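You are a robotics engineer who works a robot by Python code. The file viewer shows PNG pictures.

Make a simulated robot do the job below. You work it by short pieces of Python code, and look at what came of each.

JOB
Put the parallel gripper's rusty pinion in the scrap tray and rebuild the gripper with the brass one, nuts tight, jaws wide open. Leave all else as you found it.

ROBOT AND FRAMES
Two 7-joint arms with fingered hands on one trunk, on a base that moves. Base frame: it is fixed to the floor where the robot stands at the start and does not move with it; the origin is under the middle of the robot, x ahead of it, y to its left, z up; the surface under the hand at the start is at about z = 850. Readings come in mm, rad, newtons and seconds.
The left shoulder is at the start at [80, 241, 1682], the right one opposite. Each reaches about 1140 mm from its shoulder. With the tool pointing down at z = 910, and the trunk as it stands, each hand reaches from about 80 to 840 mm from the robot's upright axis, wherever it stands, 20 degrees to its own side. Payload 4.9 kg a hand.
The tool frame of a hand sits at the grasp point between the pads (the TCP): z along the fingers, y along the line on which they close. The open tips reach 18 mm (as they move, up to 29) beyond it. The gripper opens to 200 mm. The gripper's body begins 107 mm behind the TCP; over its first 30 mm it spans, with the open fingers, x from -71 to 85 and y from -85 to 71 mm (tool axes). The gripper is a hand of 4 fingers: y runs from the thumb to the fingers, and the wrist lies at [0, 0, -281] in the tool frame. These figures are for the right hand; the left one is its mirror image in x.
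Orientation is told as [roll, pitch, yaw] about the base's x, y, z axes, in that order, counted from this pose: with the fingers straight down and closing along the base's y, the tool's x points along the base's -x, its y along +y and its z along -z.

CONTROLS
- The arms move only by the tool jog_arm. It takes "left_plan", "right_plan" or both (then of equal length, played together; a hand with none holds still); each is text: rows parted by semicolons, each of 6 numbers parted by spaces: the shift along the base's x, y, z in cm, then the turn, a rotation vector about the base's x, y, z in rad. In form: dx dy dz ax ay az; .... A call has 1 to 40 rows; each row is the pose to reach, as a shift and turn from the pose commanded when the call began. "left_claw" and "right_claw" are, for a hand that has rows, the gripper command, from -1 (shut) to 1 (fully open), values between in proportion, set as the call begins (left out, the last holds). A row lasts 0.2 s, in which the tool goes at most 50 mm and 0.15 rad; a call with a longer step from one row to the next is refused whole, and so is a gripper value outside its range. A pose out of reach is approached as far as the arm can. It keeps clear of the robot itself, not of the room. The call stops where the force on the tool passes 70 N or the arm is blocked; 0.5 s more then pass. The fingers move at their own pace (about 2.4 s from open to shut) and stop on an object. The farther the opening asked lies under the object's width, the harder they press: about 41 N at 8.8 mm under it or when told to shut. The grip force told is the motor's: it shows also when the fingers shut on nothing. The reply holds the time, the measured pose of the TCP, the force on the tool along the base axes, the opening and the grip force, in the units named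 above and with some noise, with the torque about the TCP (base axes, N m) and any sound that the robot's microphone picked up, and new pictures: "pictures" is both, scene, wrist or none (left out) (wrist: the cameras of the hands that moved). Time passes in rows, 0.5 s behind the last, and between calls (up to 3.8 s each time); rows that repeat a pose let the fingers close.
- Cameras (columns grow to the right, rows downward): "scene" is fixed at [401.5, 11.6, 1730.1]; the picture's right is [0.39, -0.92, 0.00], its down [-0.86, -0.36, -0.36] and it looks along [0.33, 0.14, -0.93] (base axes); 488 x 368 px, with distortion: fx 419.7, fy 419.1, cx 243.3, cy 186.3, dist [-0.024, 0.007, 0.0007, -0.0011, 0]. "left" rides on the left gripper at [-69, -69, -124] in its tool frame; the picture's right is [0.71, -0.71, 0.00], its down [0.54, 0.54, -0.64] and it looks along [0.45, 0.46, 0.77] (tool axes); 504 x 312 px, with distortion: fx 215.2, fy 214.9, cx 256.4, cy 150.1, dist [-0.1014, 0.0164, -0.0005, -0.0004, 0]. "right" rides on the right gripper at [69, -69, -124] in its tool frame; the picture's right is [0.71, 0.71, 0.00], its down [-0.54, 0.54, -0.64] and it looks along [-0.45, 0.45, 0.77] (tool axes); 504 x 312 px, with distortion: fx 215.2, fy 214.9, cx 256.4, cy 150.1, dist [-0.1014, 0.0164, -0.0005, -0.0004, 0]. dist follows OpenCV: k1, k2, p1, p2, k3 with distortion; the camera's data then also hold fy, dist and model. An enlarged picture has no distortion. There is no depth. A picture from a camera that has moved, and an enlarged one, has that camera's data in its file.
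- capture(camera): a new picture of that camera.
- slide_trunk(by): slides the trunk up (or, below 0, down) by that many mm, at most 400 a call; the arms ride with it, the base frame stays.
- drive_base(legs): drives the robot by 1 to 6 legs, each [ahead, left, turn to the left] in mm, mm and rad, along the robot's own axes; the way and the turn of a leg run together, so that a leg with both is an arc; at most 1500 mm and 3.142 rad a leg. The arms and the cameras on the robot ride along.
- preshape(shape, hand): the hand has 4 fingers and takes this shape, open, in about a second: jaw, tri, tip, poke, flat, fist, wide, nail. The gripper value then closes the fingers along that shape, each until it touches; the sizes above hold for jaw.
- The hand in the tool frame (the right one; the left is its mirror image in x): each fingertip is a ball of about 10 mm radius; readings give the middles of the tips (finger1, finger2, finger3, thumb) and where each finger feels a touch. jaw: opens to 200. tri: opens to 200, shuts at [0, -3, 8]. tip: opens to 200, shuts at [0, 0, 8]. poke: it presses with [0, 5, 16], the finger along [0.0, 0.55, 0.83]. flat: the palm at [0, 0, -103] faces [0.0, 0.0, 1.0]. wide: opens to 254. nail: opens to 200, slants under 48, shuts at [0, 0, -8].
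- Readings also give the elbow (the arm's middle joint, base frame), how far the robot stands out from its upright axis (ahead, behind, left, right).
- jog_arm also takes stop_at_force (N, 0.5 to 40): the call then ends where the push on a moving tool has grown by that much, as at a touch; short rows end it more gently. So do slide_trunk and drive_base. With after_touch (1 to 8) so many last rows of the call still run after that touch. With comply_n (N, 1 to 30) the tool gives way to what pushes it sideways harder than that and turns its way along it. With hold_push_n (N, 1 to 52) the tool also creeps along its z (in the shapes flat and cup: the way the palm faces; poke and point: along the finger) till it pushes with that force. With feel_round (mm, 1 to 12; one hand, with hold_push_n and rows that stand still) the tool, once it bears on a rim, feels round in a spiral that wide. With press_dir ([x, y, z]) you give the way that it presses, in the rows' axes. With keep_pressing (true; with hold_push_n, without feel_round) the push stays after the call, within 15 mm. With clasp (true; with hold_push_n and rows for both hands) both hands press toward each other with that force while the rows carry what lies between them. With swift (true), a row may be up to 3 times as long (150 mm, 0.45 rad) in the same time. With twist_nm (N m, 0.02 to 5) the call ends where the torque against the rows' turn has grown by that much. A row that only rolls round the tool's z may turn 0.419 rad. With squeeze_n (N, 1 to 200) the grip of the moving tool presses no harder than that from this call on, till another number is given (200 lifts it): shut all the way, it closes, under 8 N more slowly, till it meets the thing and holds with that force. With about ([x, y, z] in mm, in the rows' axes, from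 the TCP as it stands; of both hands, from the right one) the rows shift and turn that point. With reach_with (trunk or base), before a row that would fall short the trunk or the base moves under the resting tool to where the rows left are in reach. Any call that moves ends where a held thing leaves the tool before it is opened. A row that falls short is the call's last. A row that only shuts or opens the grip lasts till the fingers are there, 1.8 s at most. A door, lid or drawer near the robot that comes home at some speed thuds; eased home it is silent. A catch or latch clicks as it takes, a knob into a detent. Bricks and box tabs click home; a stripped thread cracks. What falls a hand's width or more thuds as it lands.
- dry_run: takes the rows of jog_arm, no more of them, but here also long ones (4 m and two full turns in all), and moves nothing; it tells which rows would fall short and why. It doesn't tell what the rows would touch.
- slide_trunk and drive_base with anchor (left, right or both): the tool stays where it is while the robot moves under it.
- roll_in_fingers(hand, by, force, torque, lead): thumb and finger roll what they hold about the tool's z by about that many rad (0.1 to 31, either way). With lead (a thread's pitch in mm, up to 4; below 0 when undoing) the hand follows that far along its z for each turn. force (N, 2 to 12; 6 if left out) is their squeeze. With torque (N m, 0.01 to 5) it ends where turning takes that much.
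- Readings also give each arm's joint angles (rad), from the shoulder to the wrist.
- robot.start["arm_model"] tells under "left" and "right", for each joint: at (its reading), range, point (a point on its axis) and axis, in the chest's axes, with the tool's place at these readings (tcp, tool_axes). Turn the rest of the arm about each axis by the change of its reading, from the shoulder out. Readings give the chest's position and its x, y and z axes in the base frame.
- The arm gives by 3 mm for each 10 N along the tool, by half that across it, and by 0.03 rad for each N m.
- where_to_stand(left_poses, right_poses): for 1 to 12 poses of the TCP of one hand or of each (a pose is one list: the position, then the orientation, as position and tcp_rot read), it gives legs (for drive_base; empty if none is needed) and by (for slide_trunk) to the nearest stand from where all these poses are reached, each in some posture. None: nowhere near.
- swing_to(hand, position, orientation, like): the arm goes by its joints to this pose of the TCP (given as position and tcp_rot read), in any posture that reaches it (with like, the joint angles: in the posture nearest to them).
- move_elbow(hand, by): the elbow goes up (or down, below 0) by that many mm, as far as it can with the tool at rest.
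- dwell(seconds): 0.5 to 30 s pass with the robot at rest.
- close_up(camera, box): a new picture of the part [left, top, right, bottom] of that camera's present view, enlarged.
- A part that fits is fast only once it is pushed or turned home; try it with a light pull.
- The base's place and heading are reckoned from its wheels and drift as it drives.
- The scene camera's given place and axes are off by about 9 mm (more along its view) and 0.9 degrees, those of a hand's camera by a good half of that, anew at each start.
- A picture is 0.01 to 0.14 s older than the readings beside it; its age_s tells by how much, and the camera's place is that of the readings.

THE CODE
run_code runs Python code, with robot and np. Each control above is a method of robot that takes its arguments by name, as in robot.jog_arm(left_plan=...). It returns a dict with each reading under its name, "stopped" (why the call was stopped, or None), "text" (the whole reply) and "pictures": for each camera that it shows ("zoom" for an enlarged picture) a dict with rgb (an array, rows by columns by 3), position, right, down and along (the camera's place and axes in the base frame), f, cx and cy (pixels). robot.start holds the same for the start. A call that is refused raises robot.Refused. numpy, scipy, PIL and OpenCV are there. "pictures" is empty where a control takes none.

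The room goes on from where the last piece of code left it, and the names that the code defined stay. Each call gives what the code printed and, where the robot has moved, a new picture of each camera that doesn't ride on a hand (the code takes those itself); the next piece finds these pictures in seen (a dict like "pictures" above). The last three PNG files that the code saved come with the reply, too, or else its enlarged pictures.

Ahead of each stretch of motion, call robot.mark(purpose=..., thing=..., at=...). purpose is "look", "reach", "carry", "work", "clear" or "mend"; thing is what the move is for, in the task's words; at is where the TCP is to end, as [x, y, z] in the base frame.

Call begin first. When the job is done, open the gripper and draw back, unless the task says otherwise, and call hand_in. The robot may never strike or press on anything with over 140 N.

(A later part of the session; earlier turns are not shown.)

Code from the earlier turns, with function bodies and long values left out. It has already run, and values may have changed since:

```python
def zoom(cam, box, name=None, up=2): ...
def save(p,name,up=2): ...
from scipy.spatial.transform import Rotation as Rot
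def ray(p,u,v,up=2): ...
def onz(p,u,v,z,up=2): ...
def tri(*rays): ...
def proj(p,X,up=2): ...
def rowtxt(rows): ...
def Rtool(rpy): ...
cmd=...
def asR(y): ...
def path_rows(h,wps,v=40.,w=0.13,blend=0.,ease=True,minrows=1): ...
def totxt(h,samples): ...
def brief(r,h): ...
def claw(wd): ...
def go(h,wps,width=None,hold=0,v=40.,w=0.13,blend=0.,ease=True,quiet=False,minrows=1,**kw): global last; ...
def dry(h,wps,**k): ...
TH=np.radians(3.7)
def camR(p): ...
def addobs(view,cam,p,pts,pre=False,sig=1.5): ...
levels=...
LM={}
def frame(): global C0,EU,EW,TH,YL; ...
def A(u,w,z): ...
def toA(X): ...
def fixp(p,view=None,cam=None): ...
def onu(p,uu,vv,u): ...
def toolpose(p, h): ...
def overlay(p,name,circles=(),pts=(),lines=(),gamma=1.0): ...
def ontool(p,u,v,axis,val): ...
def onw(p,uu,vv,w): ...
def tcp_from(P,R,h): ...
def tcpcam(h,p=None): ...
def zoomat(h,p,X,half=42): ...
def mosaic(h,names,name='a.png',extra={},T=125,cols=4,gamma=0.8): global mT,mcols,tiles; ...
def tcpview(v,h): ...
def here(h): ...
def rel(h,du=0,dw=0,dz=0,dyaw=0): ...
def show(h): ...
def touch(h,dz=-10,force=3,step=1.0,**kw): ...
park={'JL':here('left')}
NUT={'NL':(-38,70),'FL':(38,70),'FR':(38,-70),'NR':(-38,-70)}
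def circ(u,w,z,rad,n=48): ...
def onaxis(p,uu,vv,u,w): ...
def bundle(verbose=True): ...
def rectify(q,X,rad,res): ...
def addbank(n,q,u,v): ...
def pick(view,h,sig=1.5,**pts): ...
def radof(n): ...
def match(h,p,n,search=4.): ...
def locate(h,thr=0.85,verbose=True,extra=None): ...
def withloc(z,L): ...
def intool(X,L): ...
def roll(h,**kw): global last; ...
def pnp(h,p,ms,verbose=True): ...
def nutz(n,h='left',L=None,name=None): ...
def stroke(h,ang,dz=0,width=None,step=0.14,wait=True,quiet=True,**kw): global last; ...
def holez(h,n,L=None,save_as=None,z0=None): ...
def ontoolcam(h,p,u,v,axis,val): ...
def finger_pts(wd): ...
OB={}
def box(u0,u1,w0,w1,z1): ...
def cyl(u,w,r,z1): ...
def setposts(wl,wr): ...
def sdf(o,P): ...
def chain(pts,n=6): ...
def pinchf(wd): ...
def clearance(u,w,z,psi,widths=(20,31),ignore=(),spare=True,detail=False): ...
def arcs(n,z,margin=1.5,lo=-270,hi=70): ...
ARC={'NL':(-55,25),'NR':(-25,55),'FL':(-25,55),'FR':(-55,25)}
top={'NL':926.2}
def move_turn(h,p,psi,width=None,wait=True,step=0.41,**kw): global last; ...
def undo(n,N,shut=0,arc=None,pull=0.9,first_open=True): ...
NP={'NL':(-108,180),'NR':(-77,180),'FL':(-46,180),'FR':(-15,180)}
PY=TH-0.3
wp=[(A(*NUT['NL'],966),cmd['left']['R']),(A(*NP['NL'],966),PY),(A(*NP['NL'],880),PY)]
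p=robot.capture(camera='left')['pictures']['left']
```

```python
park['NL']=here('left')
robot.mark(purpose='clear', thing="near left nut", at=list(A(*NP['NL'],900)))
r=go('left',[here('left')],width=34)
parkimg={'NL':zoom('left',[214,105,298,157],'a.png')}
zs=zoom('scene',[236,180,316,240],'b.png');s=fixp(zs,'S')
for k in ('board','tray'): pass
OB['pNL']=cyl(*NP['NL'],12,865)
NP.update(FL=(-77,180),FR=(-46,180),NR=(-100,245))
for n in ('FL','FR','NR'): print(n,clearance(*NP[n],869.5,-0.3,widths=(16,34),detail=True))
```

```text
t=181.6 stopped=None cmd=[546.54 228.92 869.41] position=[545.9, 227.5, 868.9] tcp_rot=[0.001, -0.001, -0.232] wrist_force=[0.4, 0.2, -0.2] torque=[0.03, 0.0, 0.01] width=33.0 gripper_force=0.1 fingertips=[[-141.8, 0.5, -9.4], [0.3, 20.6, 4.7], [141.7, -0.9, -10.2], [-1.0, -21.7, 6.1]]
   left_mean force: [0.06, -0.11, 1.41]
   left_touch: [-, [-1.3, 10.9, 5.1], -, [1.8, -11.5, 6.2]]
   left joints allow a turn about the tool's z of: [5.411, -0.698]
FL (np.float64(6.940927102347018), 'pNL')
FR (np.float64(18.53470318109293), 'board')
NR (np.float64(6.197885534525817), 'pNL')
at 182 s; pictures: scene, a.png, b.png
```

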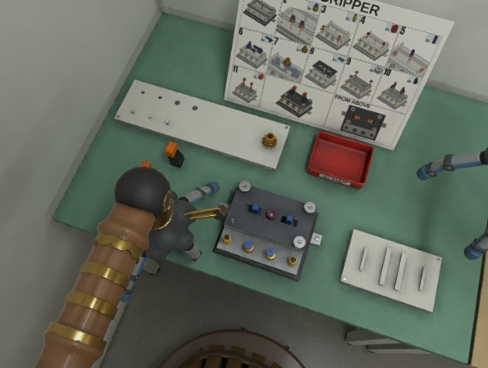

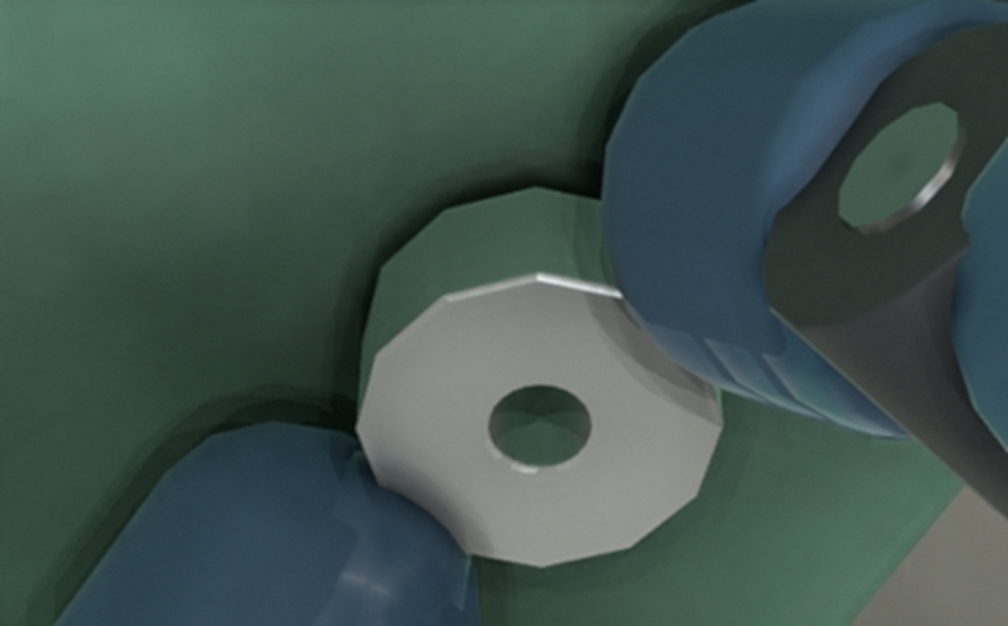

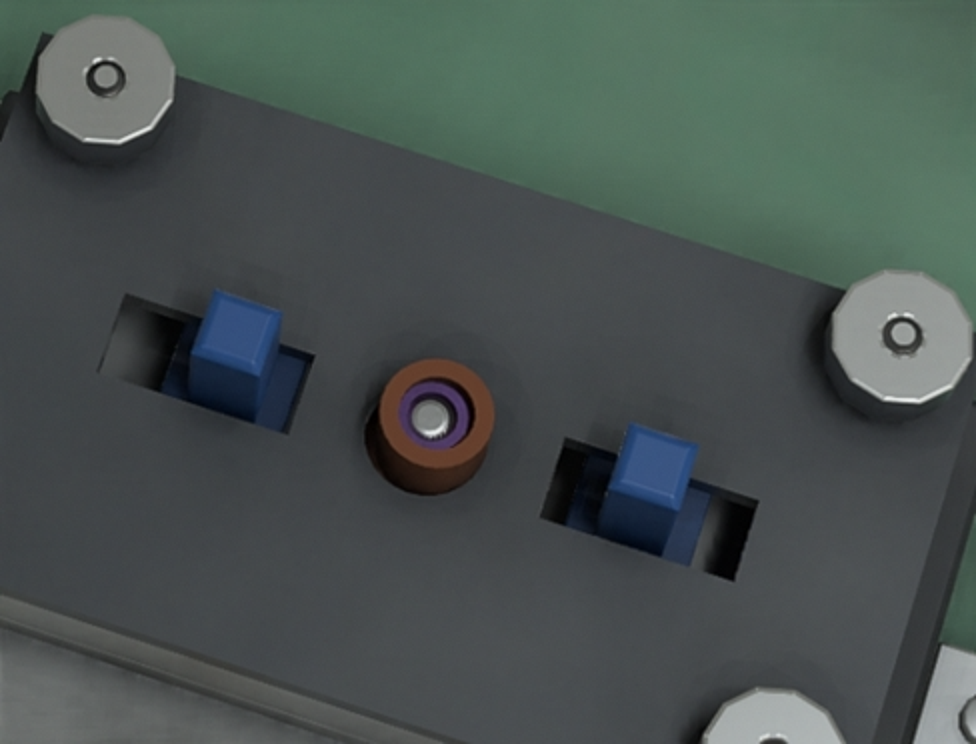

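```python
print('posts',[toA(onz(s,*v,935.5)) for v in ((216,290),(283,309),(261,376),(192,355))],[toA(onz(s,*v,935.5)) for v in ((630,424),(698,443),(678,511),(609,490))])
print('post bases',[toA(onz(s,*v,907)) for v in ((188,398),(256,419),(598,533),(663,553))])
robot.mark(purpose='reach', thing="far left nut", at=list(A(*NUT['FL'],930)))
ARC['FL']=(10,56);ARC['FR']=(-56,-10)
Y=TH+np.radians(ARC['FL'][0])
wp=[(A(*NP['NL'],966),PY),(A(*NUT['FL'],966),Y),(A(*NUT['FL'],934),Y)]
r=go('left',wp,blend=20,v=30)
skip=set()
L=locate('left')
mosaic('left',['nutFL','nutNL','hub','blueL','blueR','slotLF','slotLN','slotRN','slotRF','yelL','h1','h4','brass','stepNL','bNR','bscrewR','nutNR','yelR','coverNL'],name='c.png');
z=zoom('left',[214,105,298,157],'b.png')
```

```text
posts [array([  4.34,  39.38, 935.5 ]), array([  4.82,  27.94, 935.5 ]), array([ -7.32,  27.73, 935.5 ]), array([ -7.6 ,  39.52, 935.5 ])] [array([  4.55, -31.61, 935.5 ]), array([  5.08, -42.99, 935.5 ]), array([ -7.  , -43.21, 935.5 ]), array([ -7.27, -31.63, 935.5 ])]
post bases [array([ -5.93,  40.08, 907.  ]), array([ -5.7 ,  28.06, 907.  ]), array([ -5.91, -32.27, 907.  ]), array([ -5.67, -43.55, 907.  ])]
t=184.6 stopped=None cmd=[699.22 128.4  934.  ] position=[698.8, 127.9, 933.2] tcp_rot=[0.0, -0.002, 0.237] wrist_force=[-0.7, 0.1, -0.1] torque=[0.01, -0.03, -0.01] width=33.8 gripper_force=0.1 fingertips=[[-146.3, 0.4, -12.8], [-0.8, 27.2, 8.0], [145.7, 0.1, -12.6], [-0.2, -27.0, 8.0]]
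   left joints allow a turn about the tool's z of: [4.887, -1.047]
  loc [ 37.14  69.61 932.93] rpy [ -0.72  -1.69 237.04] cmd [ 38.  70. 934.] {'yelL': 5.5, 'slotRN': 0.5, 'h4': 0.5}
at 185 s; pictures: scene, c.png, b.png
```

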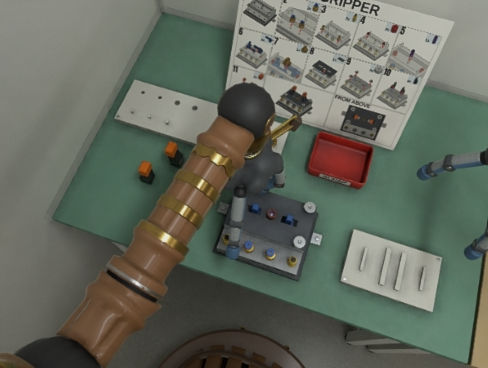

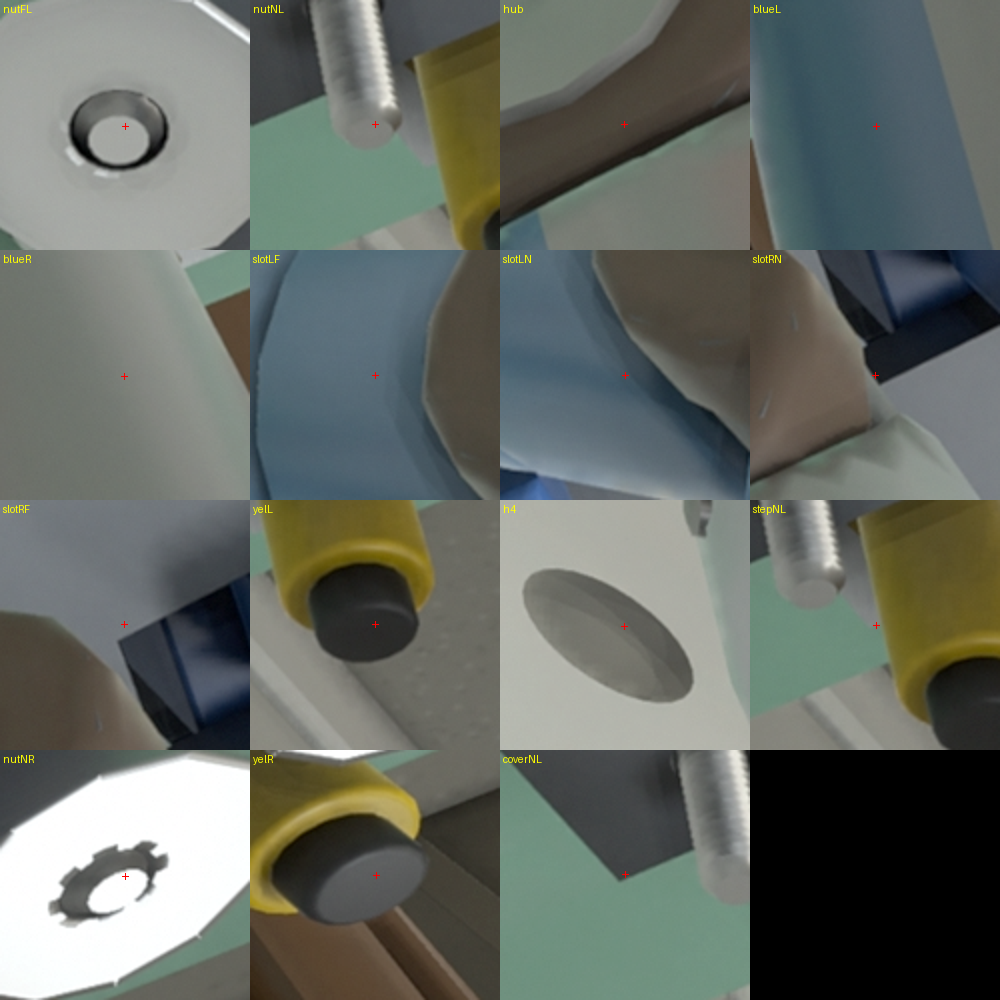

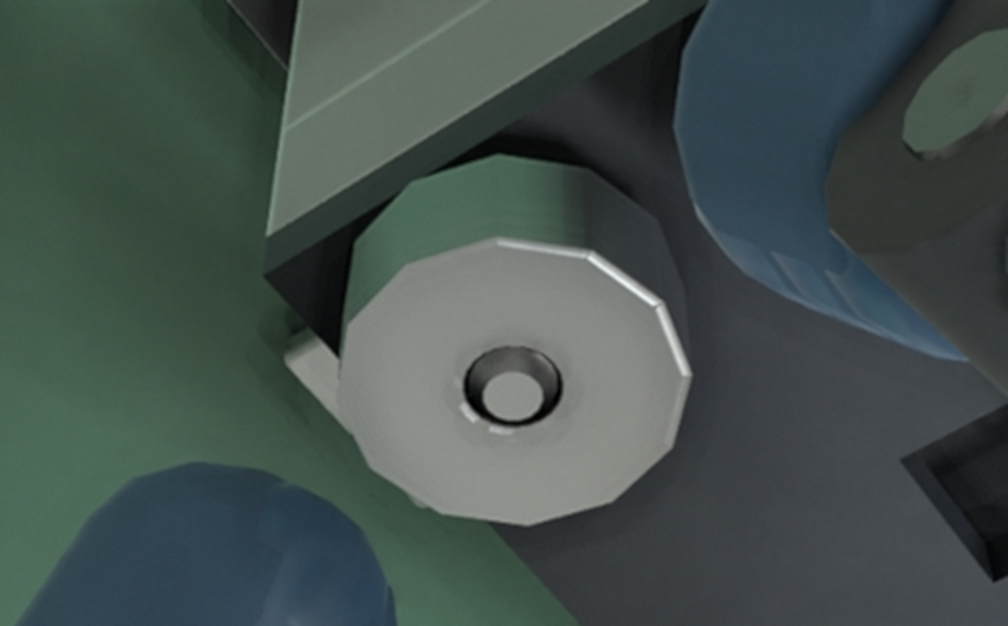

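```python
pick('L10','left',nutFL=(119,140),nutNL=(367,131),slotRF=(118,641),yelL=(366,634),h4=(608,635),nutNR=(118,888),yelR=(364,883),coverNL=(619,882))
addobs('L10','left',z,dict(coverFL=(264,275),slotLOF=(901,460),slotLON=(993,582)))
addobs('S','scene',zs,dict(slotLOF=(125,293),slotLON=(98,374),slotROF=(760,501),slotRON=(735,581)),sig=2)
levels[2]+=['slotLOF','slotLON','slotROF','slotRON']
bundle();frame()
for n,uv in dict(coverFL=(264,275),slotLOF=(901,460),slotLON=(993,582)).items(): addbank(n,fixp(z,'L10'),*uv);print(n,toA(LM[n]))
P,R=tcpview('L10','left');print('L10',toA(P),R.as_euler('xyz')*1000)
setposts(34,-37.8)
for n in ('FL','FR'): print(n,[(p,round(clearance(*NUT[n],930.1,np.radians(p),ignore=('nut'+n,'body')),1)) for p in ((8,10,12,23,54,56,58) if n=='FL' else (-58,-56,-54,-52,-23,-12,-10))])
tgt=A(*NUT['FL'],930.0)
r=go('left',[(cmd['left']['p']+tgt-P,cmd['left']['R'])],v=3)
L=locate('left')
robot.mark(purpose='work', thing="far left nut", at=list(A(*NUT['FL'],931)))
r=go('left',[here('left')],width=0,squeeze_n=18)
```

```text
rms 0.53 {'scene': array([ 0.2 , -3.81,  1.79,  1.57,  5.65,  1.31]), 'left': array([-0.32,  0.23, -6.62,  4.76, -2.79,  0.55]), 'right': array([ 0.  ,  3.83,  1.84, -1.77,  0.42,  0.26])} pre [-0.99  0.59  0.72]
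{'L9': array([ 0.47, -0.62, -0.91, -0.74, -0.22,  0.64]), 'L10': array([ 0.31, -0.23, -0.47, -1.21,  0.76,  1.27])}
bad []
coverFL [ 47.67  84.75 910.22]
slotLOF [  7.16  55.73 910.3 ]
slotLON [ -7.62  55.78 910.25]
L10 [ 37.44  69.54 933.5 ] [ -0.67  -1.26 239.68]
FL [(8, np.float64(0.5)), (10, np.float64(3.7)), (12, np.float64(7.1)), (23, np.float64(1.4)), (54, np.float64(9.0)), (56, np.float64(6.4)), (58, np.float64(4.6))]
FR [(-58, np.float64(4.0)), (-56, np.float64(7.6)), (-54, np.float64(11.2)), (-52, np.float64(14.8)), (-23, np.float64(1.4)), (-12, np.float64(7.1)), (-10, np.float64(3.7))]
t=185.5 stopped=None cmd=[699.75 128.9  930.5 ] position=[699.0, 128.9, 929.8] tcp_rot=[-0.002, -0.003, 0.237] wrist_force=[-0.2, -0.4, -0.6] torque=[0.04, -0.02, -0.04] width=33.8 gripper_force=0.0 fingertips=[[-146.3, 0.4, -12.8], [-0.8, 27.2, 8.0], [145.7, 0.1, -12.6], [-0.2, -27.0, 8.0]]
   left joints allow a turn about the tool's z of: [4.887, -1.047]
  loc [ 38.64  70.09 930.19] rpy [ -1.23  -2.34 239.14] cmd [ 38.77  70.38 930.5 ] {'nutFL': 0.2, 'nutNL': 1.1, 'yelL': 1.7, 'slotRN': 0.5, 'h4': 0.2, 'slotRF': 0.7, 'nutNR': 0.2, 'yelR': 0.3, 'coverNL': 0.1, 'coverFL': 0.4, 'slotLOF': 0.4, 'slotLON': 0.2}
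t=187.7 stopped=None cmd=[699.75 128.9  930.5 ] position=[698.7, 128.7, 929.6] tcp_rot=[-0.002, -0.003, 0.237] wrist_force=[1.1, -2.3, -0.1] torque=[-0.04, -0.01, 0.04] width=14.2 gripper_force=17.9 fingertips=[[-121.0, -0.7, 4.0], [0.4, 16.9, 8.3], [117.3, 0.0, 5.1], [0.3, -15.1, 7.4]]
   left_mean force: [0.51, -0.4, 0.24]
   left_touch: [-, [0.2, 12.3, 7.8], -, [0.4, -11.6, 7.8]]
   left joints allow a turn about the tool's z of: [4.887, -1.047]
at 188 s; pictures: scene, 672_zoom.png, 673_zoom.png, 674_zoom.png
```

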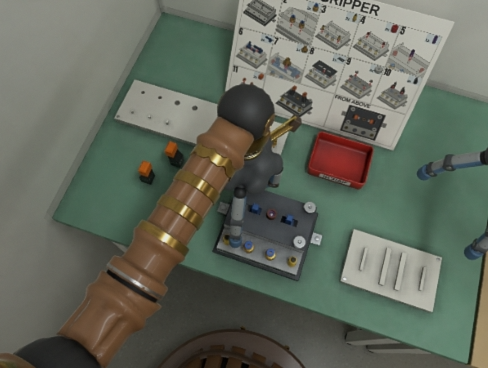

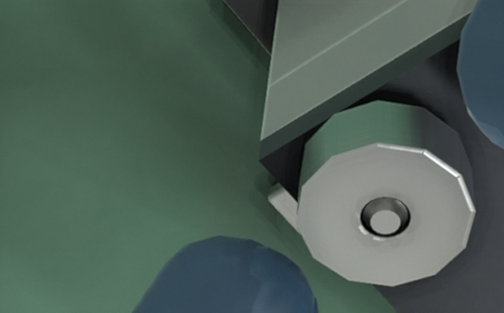

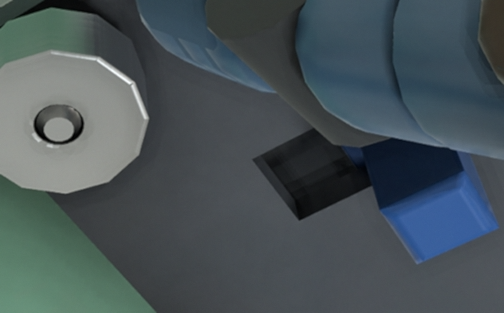

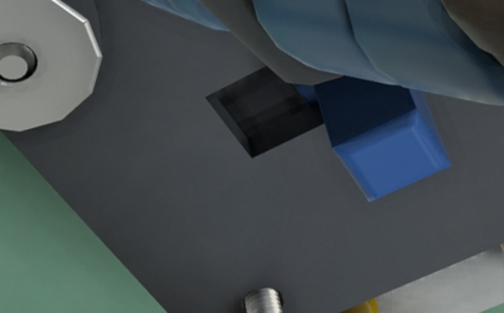

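```python
def twist(h,ang,step,nm,**kw):
    r=stroke(h,ang,step=step,wait=False,twist_nm=nm,quiet=False,**kw)
    if r['stopped']:
        P,R=tcpcam(h);y=(R.as_euler('xyz')[2]+r[h+'_tcp_rot'][2])/2;cmd[h]['R']=Rot.from_euler('z',y)
    return r
r=twist('left',0.3,0.03,0.08)
z=zoom('left',[214,105,298,157],'a.png')
```

```text
t=190.2 stopped=None cmd=[699.75 128.9  930.5 ] position=[699.1, 129.1, 929.5] tcp_rot=[-0.003, 0.0, 0.538] wrist_force=[1.3, -1.7, 0.3] torque=[-0.05, -0.02, -0.01] width=14.2 gripper_force=18.8 fingertips=[[-116.2, -0.6, 6.3], [0.4, 16.9, 8.3], [114.7, 0.9, 5.9], [0.3, -15.1, 7.4]]
   left_touch: [-, [0.0, 11.8, 7.7], -, [-0.6, -10.8, 7.5]]
   left joints allow a turn about the tool's z of: [5.236, -0.698]
at 190 s; pictures: scene, a.png
```

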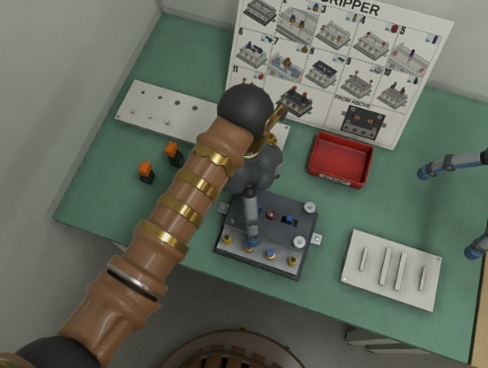

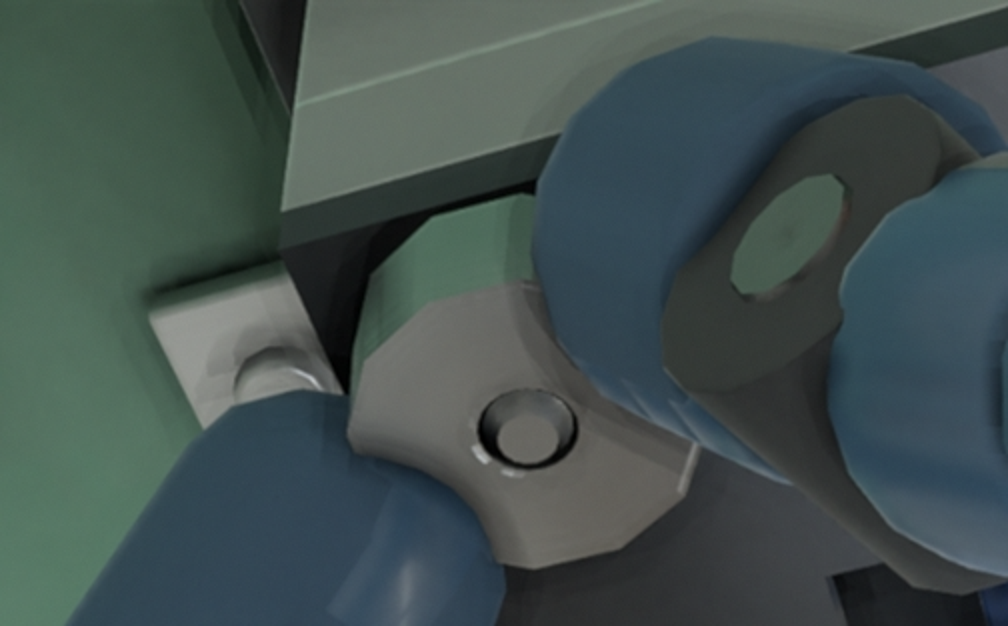

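```python
def undo(n,N,zmin=929.9,off=0.,arc=None,first_open=True,every=3):
    h='left';a0,a1=np.radians(arc or ARC[n]);miss=0
    for i in range(N):
        pull=0.9 if top[n]>927.0 else 0.
        p=cmd[h]['p'].copy();p[2]=max(zmin,top[n]+3.6)+off
        if i>0 or first_open:
            r=move_turn(h,p,a0,width=31)
            if r['stopped']: return 'stop'
        r=move_turn(h,p+[0,0,pull],a1,width=0)
        if r['stopped']: return 'stop'
        exp=top[n]+(a1-a0)/(2*np.pi)*0.97
        hz,L=holez(h,n,save_as='a.png',z0=exp)
        heard=[l for l in r['text'].split('\n') if 'heard' in l]
        if i%every==0 or top[n]>927.3 or heard or hz is None: print(i,r['t'],'F',r['left_wrist_force'],'w',r['left_width'],'hole',hz and (float(hz[0]),hz[1]),'exp %.2f'%exp,'tcp',toA(L['T']),heard)
        if np.linalg.norm(r['left_wrist_force'])>6: top[n]=exp;return 'force'
        if hz is None:
            top[n]=exp;miss+=1
            if top[n]>927.0 or miss>8: return 'nohole'
            continue
        if hz[0]-exp>0.45 and pull: top[n]=hz[0];return 'free?'
        top[n]=0.6*exp+0.4*hz[0]
    return 'ok'
r=move_turn('left',cmd['left']['p'],np.radians(56),wait=False)
print(holez('left','FL')[0])
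top['FL']=924.3
print(undo('FL',10,zmin=930.1,off=0.3,every=1))
```

```text
(np.float64(924.31), 0.14)
0 194.5 F [1.8, 0.6, 0.5] w 21.5 hole (924.6, 0.16) exp 924.42 tcp [ 37.77  70.6  929.79] []
1 198.2 F [-0.7, -1.3, -1.5] w 20.9 hole (924.59, 0.16) exp 924.62 tcp [ 38.14  70.3  930.19] []
2 201.7 F [-0.8, -0.9, -0.2] w 18.8 hole (924.75, 0.16) exp 924.73 tcp [ 38.11  70.57 930.23] []
3 205.4 F [0.7, -1.8, -0.1] w 19.1 hole (924.78, 0.13) exp 924.86 tcp [ 38.36  70.45 929.55] []
4 208.9 F [-2.2, 1.0, 0.1] w 20.8 hole (924.91, 0.16) exp 924.95 tcp [ 37.87  70.39 929.67] []
5 212.5 F [-1.5, 0.8, 0.6] w 22.0 hole (925.0, 0.11) exp 925.06 tcp [ 37.54  70.57 929.59] []
6 216.0 F [-0.9, -1.0, 0.2] w 21.4 hole (924.99, 0.14) exp 925.16 tcp [ 37.47  70.57 929.57] []
7 219.9 F [-0.2, -0.4, 0.3] w 21.6 hole (925.15, 0.18) exp 925.22 tcp [ 38.32  70.3  929.94] []
8 223.6 F [0.1, -0.5, -1.0] w 22.5 hole (925.31, 0.15) exp 925.31 tcp [ 38.02  70.59 929.74] []
9 227.3 F [-0.5, -2.2, 0.2] w 20.9 hole (925.39, 0.13) exp 925.44 tcp [ 38.35  70.25 929.8 ] []
ok
at 227 s; pictures: scene, a.png
```

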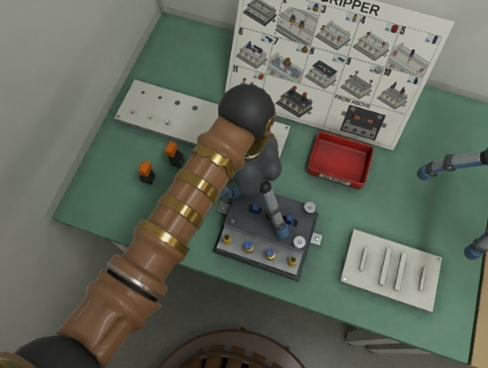

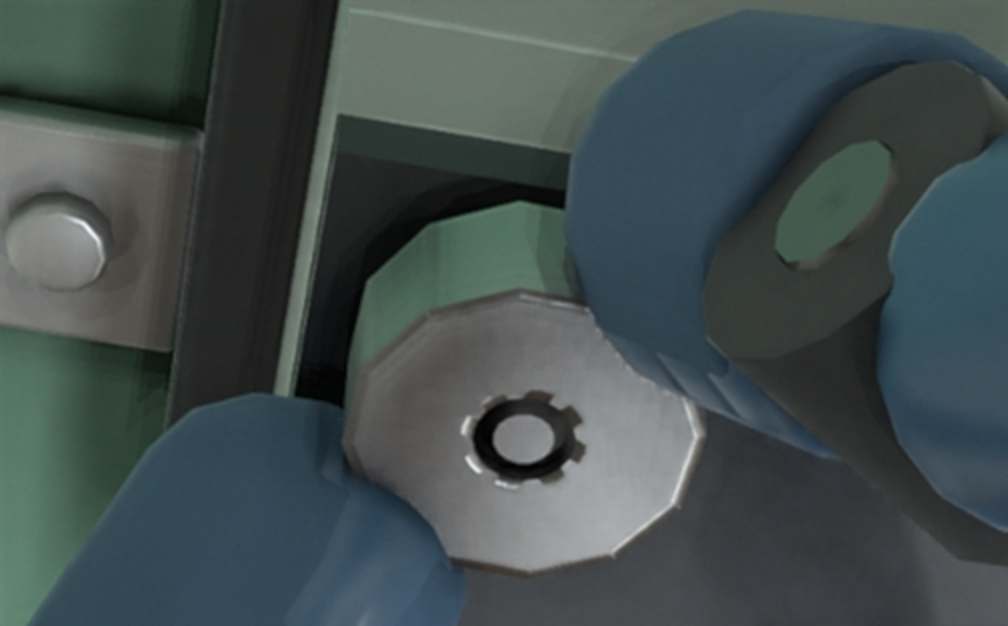

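```python
print(undo('FL',26,zmin=930.1,off=0.4,every=3), top)
```

```text
0 230.9 F [0.5, -1.2, -0.1] w 19.8 hole (925.57, 0.16) exp 925.54 tcp [ 38.37  70.83 930.17] []
3 242.0 F [1.2, -2.3, -1.5] w 18.1 hole (925.88, 0.18) exp 925.89 tcp [ 38.47  70.29 930.23] []
6 252.9 F [0.8, -0.6, -0.4] w 22.4 hole (926.21, 0.13) exp 926.18 tcp [ 38.42  70.95 929.82] []
9 263.9 F [0.2, -0.2, -0.3] w 19.1 hole (926.52, 0.15) exp 926.50 tcp [ 38.07  70.1  930.66] []
12 274.9 F [0.8, -1.4, 0.1] w 19.0 hole (926.87, 0.14) exp 926.88 tcp [ 38.22  70.5  930.61] []
15 286.4 F [-1.7, 0.6, -0.3] w 21.5 hole (927.09, 0.09) exp 927.20 tcp [ 37.85  70.61 930.73] []
18 298.0 F [-1.8, -0.6, 0.3] w 21.2 hole (927.58, 0.17) exp 927.58 tcp [ 38.05  70.53 930.69] []
19 301.8 F [-1.0, -0.9, -0.2] w 19.1 hole (927.52, 0.17) exp 927.70 tcp [ 38.64  70.29 930.89] []
20 305.3 F [-0.7, -0.8, 0.9] w 20.6 hole (927.9, 0.17) exp 927.75 tcp [ 38.5   70.29 931.43] []
21 309.4 F [-2.0, 0.9, -1.2] w 20.6 hole (928.14, 0.15) exp 927.94 tcp [ 38.45  70.58 931.99] []
22 314.4 F [0.1, -0.1, -0.2] w 17.3 hole (928.13, 0.15) exp 928.14 tcp [ 38.36  70.35 932.46] []
23 318.7 F [-1.6, -0.6, 1.0] w 20.6 hole (928.01, 0.12) exp 928.26 tcp [ 38.18  70.23 931.33] []
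24 322.3 F [-1.9, -0.4, 0.2] w 20.6 hole (927.89, 0.14) exp 928.28 tcp [ 38.05  70.06 931.58] []
25 326.0 F [-0.8, -0.5, -1.5] w 18.9 hole (928.24, 0.16) exp 928.25 tcp [ 38.19  70.23 931.43] []
ok {'NL': np.float64(929.26), 'FL': np.float64(928.2463429452779)}
at 326 s; pictures: scene, a.png
```

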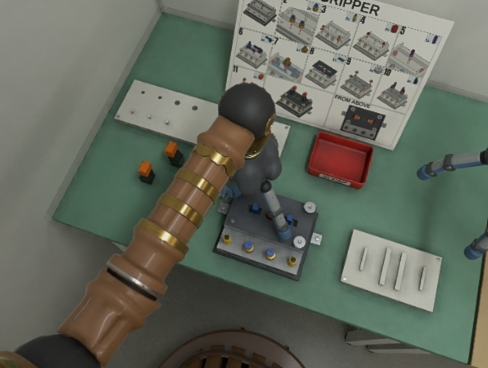

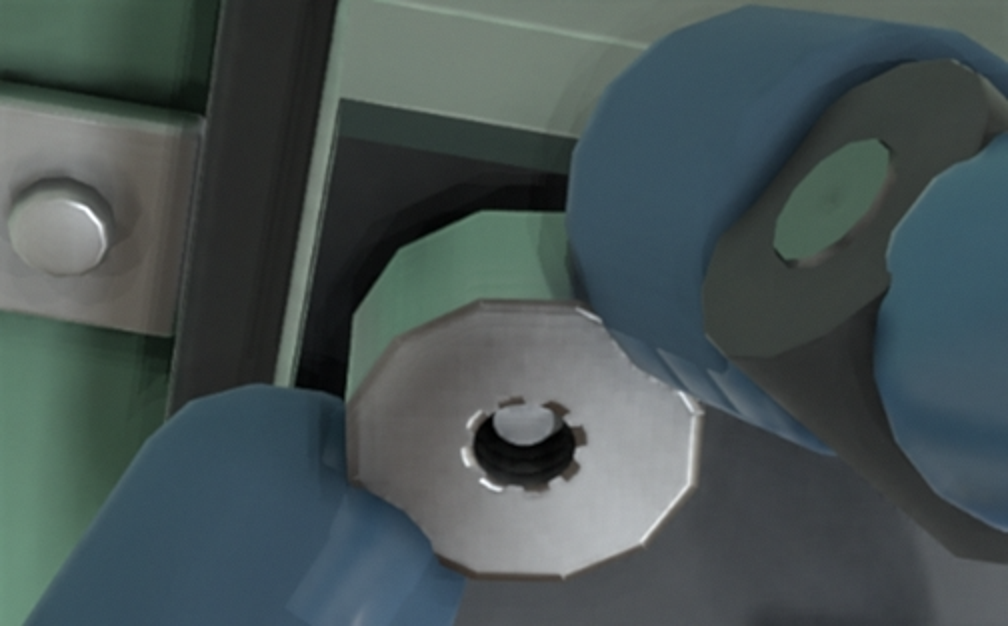

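```python
robot.mark(purpose='carry', thing="far left nut", at=list(A(*NP['FL'],870)))
r=go('left',[rel('left',dz=6)],v=1.5,ease=False,stop_at_force=4)
print(holez('left','FL',save_as='a.png')[0])
```

```text
t=327.3 stopped=stopped in row 4 (left hand): the force on the tool changed by as much as was asked; the commanded pose now lies on the row's line, as far along as the tool got cmd=[699.75 128.9  939.03] position=[699.4, 129.1, 933.1] tcp_rot=[0.002, -0.003, 1.037] wrist_force=[0.7, 1.1, -3.8] torque=[0.0, -0.02, 0.03] width=17.8 gripper_force=13.5 fingertips=[[-114.8, 0.7, 6.0], [0.7, 18.9, 8.2], [116.0, -0.3, 6.8], [-0.2, -18.7, 8.3]]
   left_touch: [-, [-0.2, 12.5, 7.5], -, [0.5, -11.2, 8.3]]
   left joints allow a turn about the tool's z of: [5.76, -0.175]
   stopped in row 4 (left hand): the force on the tool changed by as much as was asked; the commanded pose now lies on the row's line, as far along as the tool got
(np.float64(928.26), 0.19)
at 327 s; pictures: scene, a.png
```

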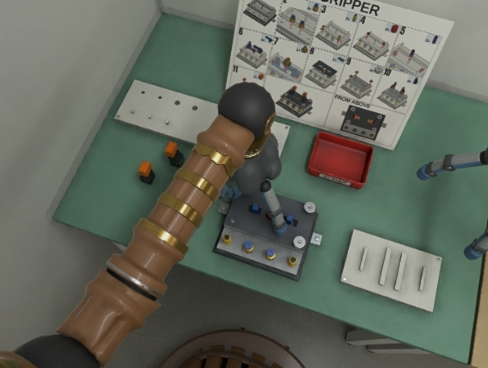

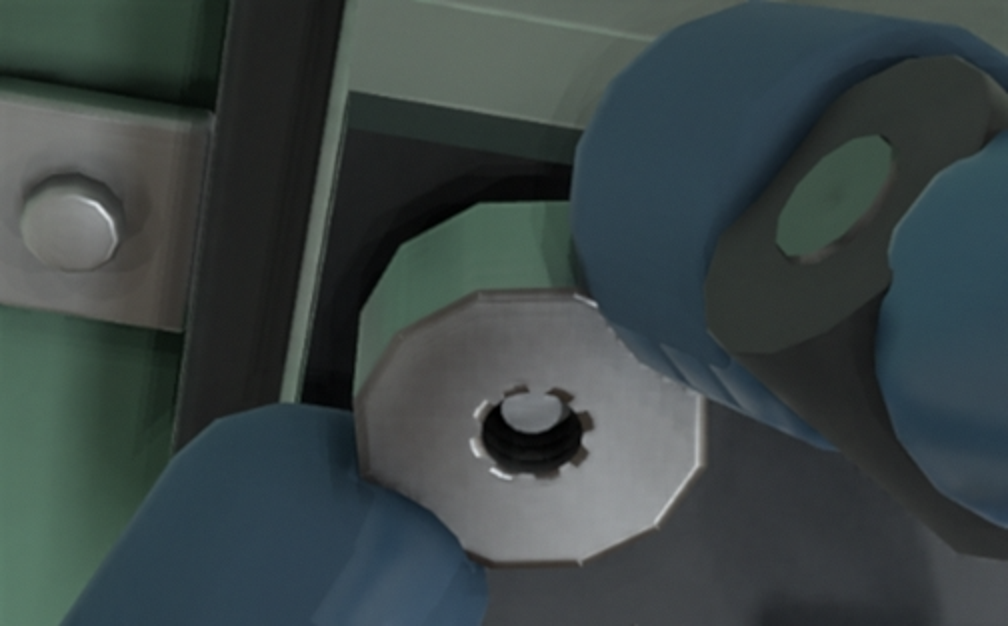

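```python
cmd['left']['p'][2]=933.5
def undo_end(n,N,off=0.,pull=3.5,zg=931.3):
    h='left';a0,a1=np.radians(ARC[n])
    for i in range(N):
        p=cmd[h]['p'].copy();p[2]=zg+off
        r=move_turn(h,p,a0,width=31)
        r=move_turn(h,p+[0,0,pull],a1,width=0,step=0.28)
        hz,L=holez(h,n,save_as='a.png',z0=None)
        print(i,r['t'],'F',r['left_wrist_force'],'w',r['left_width'],'hole',hz and (float(hz[0]),hz[1]),'tcp',toA(L['T']),[l for l in r['text'].split('\n') if 'heard' in l])
        if r['stopped'] or hz is None: return 'look'
        if hz[0]>929.2: top[n]=hz[0];return 'free'
    return 'held'
robot.mark(purpose='work', thing="far left nut", at=list(A(*NUT['FL'],935)))
print(undo_end('FL',5,off=0.4))
```

```text
0 331.4 F [0.3, -1.4, -6.4] w 18.6 hole (928.4, 0.17) tcp [ 38.26  70.02 933.39] []
1 336.2 F [-1.8, -0.4, 0.2] w 19.3 hole (930.66, 0.31) tcp [ 38.72  70.8  935.46] []
free
at 336 s; pictures: scene, a.png
```

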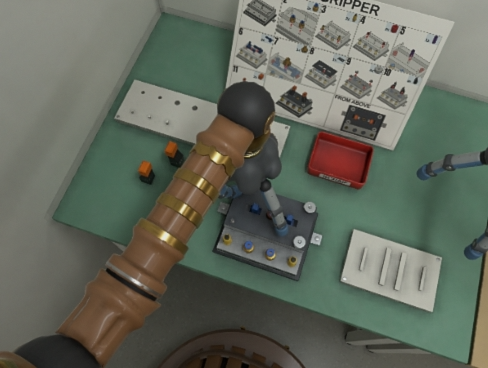

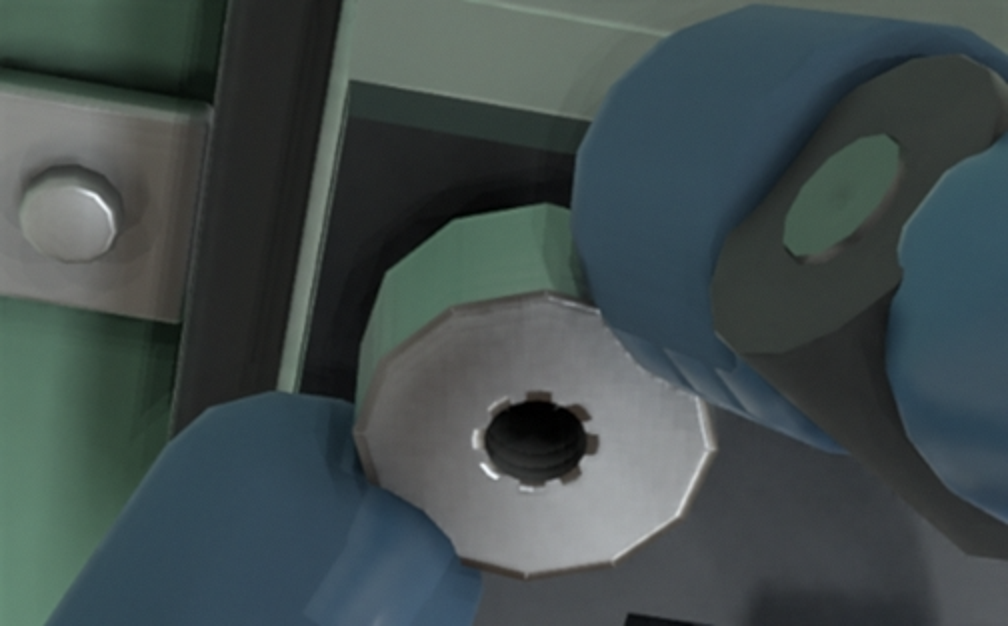

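```python
def park_nut(n,z_touch=870.):
    robot.mark(purpose='carry', thing=NAME[n], at=list(A(*NP[n],z_touch)))
    p,R=here('left')
    r=go('left',[(p+[0,0,9],R)],v=4,ease=False,quiet=True)
    if np.linalg.norm(r['left_wrist_force'])>3: brief(r,'left');return 'force'
    wp=[(np.r_[p[:2],972],R),(A(*NP[n],972),PY),(A(*NP[n],z_touch+4),PY)]
    r=go('left',wp,blend=14,v=30,quiet=True)
    r=touch('left',dz=-7,force=1.5,step=0.9)
    return 'ok'
NAME={'NL':'near left nut','FL':'far left nut','FR':'far right nut','NR':'near right nut'}
print(park_nut('FL'))
show('left')
z=zoom('left',[214,105,298,157],'a.png')
p=robot.capture(camera='left')['pictures']['left'];save(p,'b.png')
```

```text
t=343.0 stopped=stopped in row 8 (left hand): the force on the tool changed by as much as was asked; the commanded pose now lies on the row's line, as far along as the tool got cmd=[577.24 230.93 867.  ] position=[578.5, 231.2, 868.1] tcp_rot=[-0.004, 0.002, -0.234] wrist_force=[-0.2, 0.1, 1.3] torque=[0.02, -0.02, 0.01] width=19.5 gripper_force=18.3 fingertips=[[-116.3, 0.0, 6.5], [-1.1, 18.4, 8.2], [115.7, -0.3, 7.1], [0.0, -17.6, 6.6]]
   left_touch: [-, [-0.9, 12.5, 8.6], -, [1.0, -12.6, 8.0]]
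   left joints allow a turn about the tool's z of: [5.236, -1.92]
   stopped in row 8 (left hand): the force on the tool changed by as much as was asked; the commanded pose now lies on the row's line, as far along as the tool got
ok
  tcp(cam) in A [-78.03 180.04 869.16] rpy [  -2.75    2.22 -234.91]  reading in A [-75.72 180.19 868.1 ] cmd in A [-77.   180.   868.63]
at 343 s; pictures: scene, a.png, b.png
```

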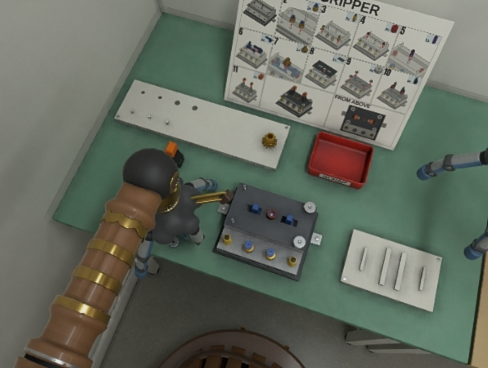

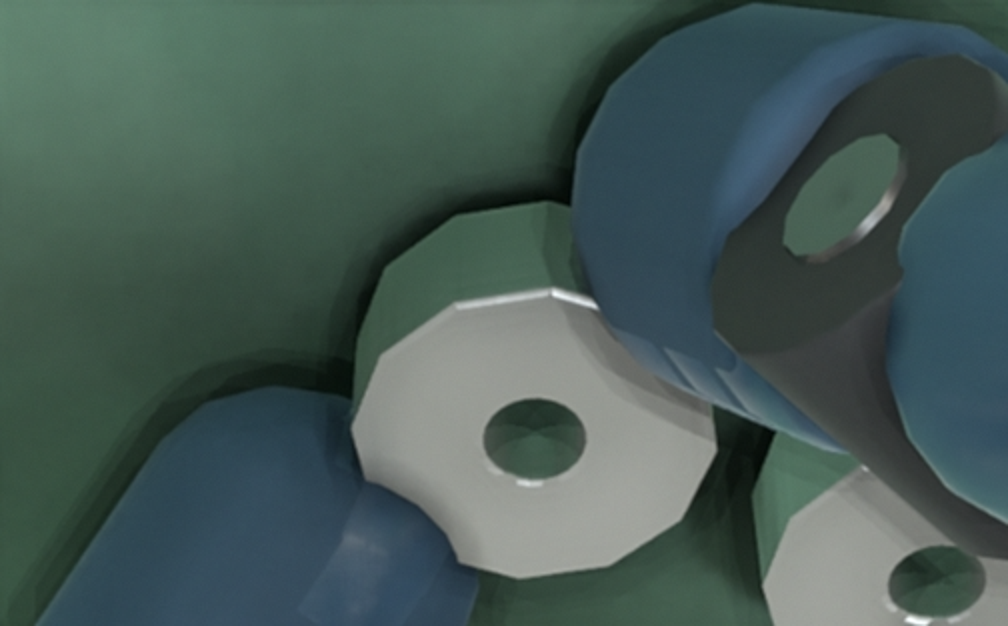

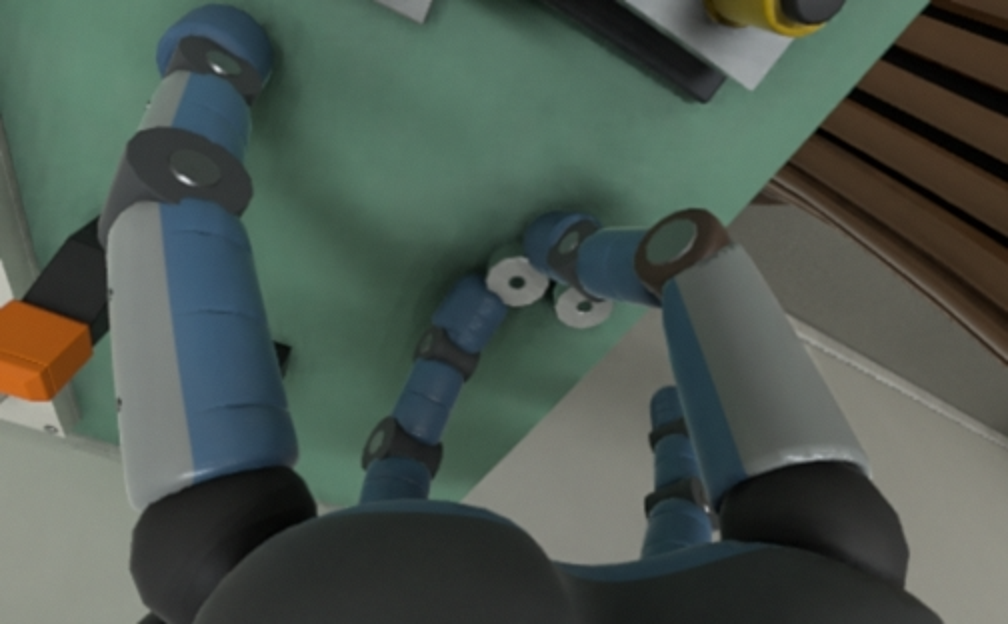

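```python
def release_nut(n):
    park[n]=here('left')
    robot.mark(purpose='clear', thing=NAME[n], at=list(A(*NP[n],900)))
    r=go('left',[here('left')],width=34,quiet=True)
    parkimg[n]=zoom('left',[214,105,298,157],'a.png')
    OB.pop('nut'+n,None);OB['stud'+n]=cyl(*NUT[n],3,925.2);OB['p'+n]=cyl(*NP[n],12,865)
def to_nut(n,psi,z=934):
    robot.mark(purpose='reach', thing=NAME[n], at=list(A(*NUT[n],930)))
    Y=TH+np.radians(psi);p,R=here('left')
    wp=[(np.r_[p[:2],970],R),(A(*NUT[n],970),Y),(A(*NUT[n],z),Y)]
    return go('left',wp,blend=18,v=32)
release_nut('FL')
r=to_nut('FR',ARC['FR'][0])
L=locate('left')
mosaic('left',['nutFL','nutNL','nutFR','nutNR','hub','blueL','blueR','slotLF','slotLN','slotRN','slotRF','slotROF','slotRON','slotLOF','slotLON','yelL','brass','bNR','coverFR','coverFL','yelR','coverNL'],name='c.png');
```

```text
t=348.0 stopped=None cmd=[707.92 -11.24 934.  ] position=[707.6, -10.6, 934.1] tcp_rot=[-0.005, -0.001, -0.913] wrist_force=[-0.4, -0.3, 0.5] torque=[-0.02, -0.02, 0.03] width=33.2 gripper_force=0.1 fingertips=[[-145.6, 0.4, -13.1], [0.1, 25.8, 8.2], [145.9, -0.4, -13.1], [0.0, -25.2, 7.8]]
   left joints allow a turn about the tool's z of: [4.014, -1.92]
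  loc [ 37.54 -69.93 934.27] rpy [  -3.4    -0.06 -912.41] cmd [ 38. -70. 934.] {'slotLF': 0.4, 'brass': 0.3, 'coverNL': 0.4, 'coverFL': 0.9}
at 348 s; pictures: scene, a.png, c.png
```

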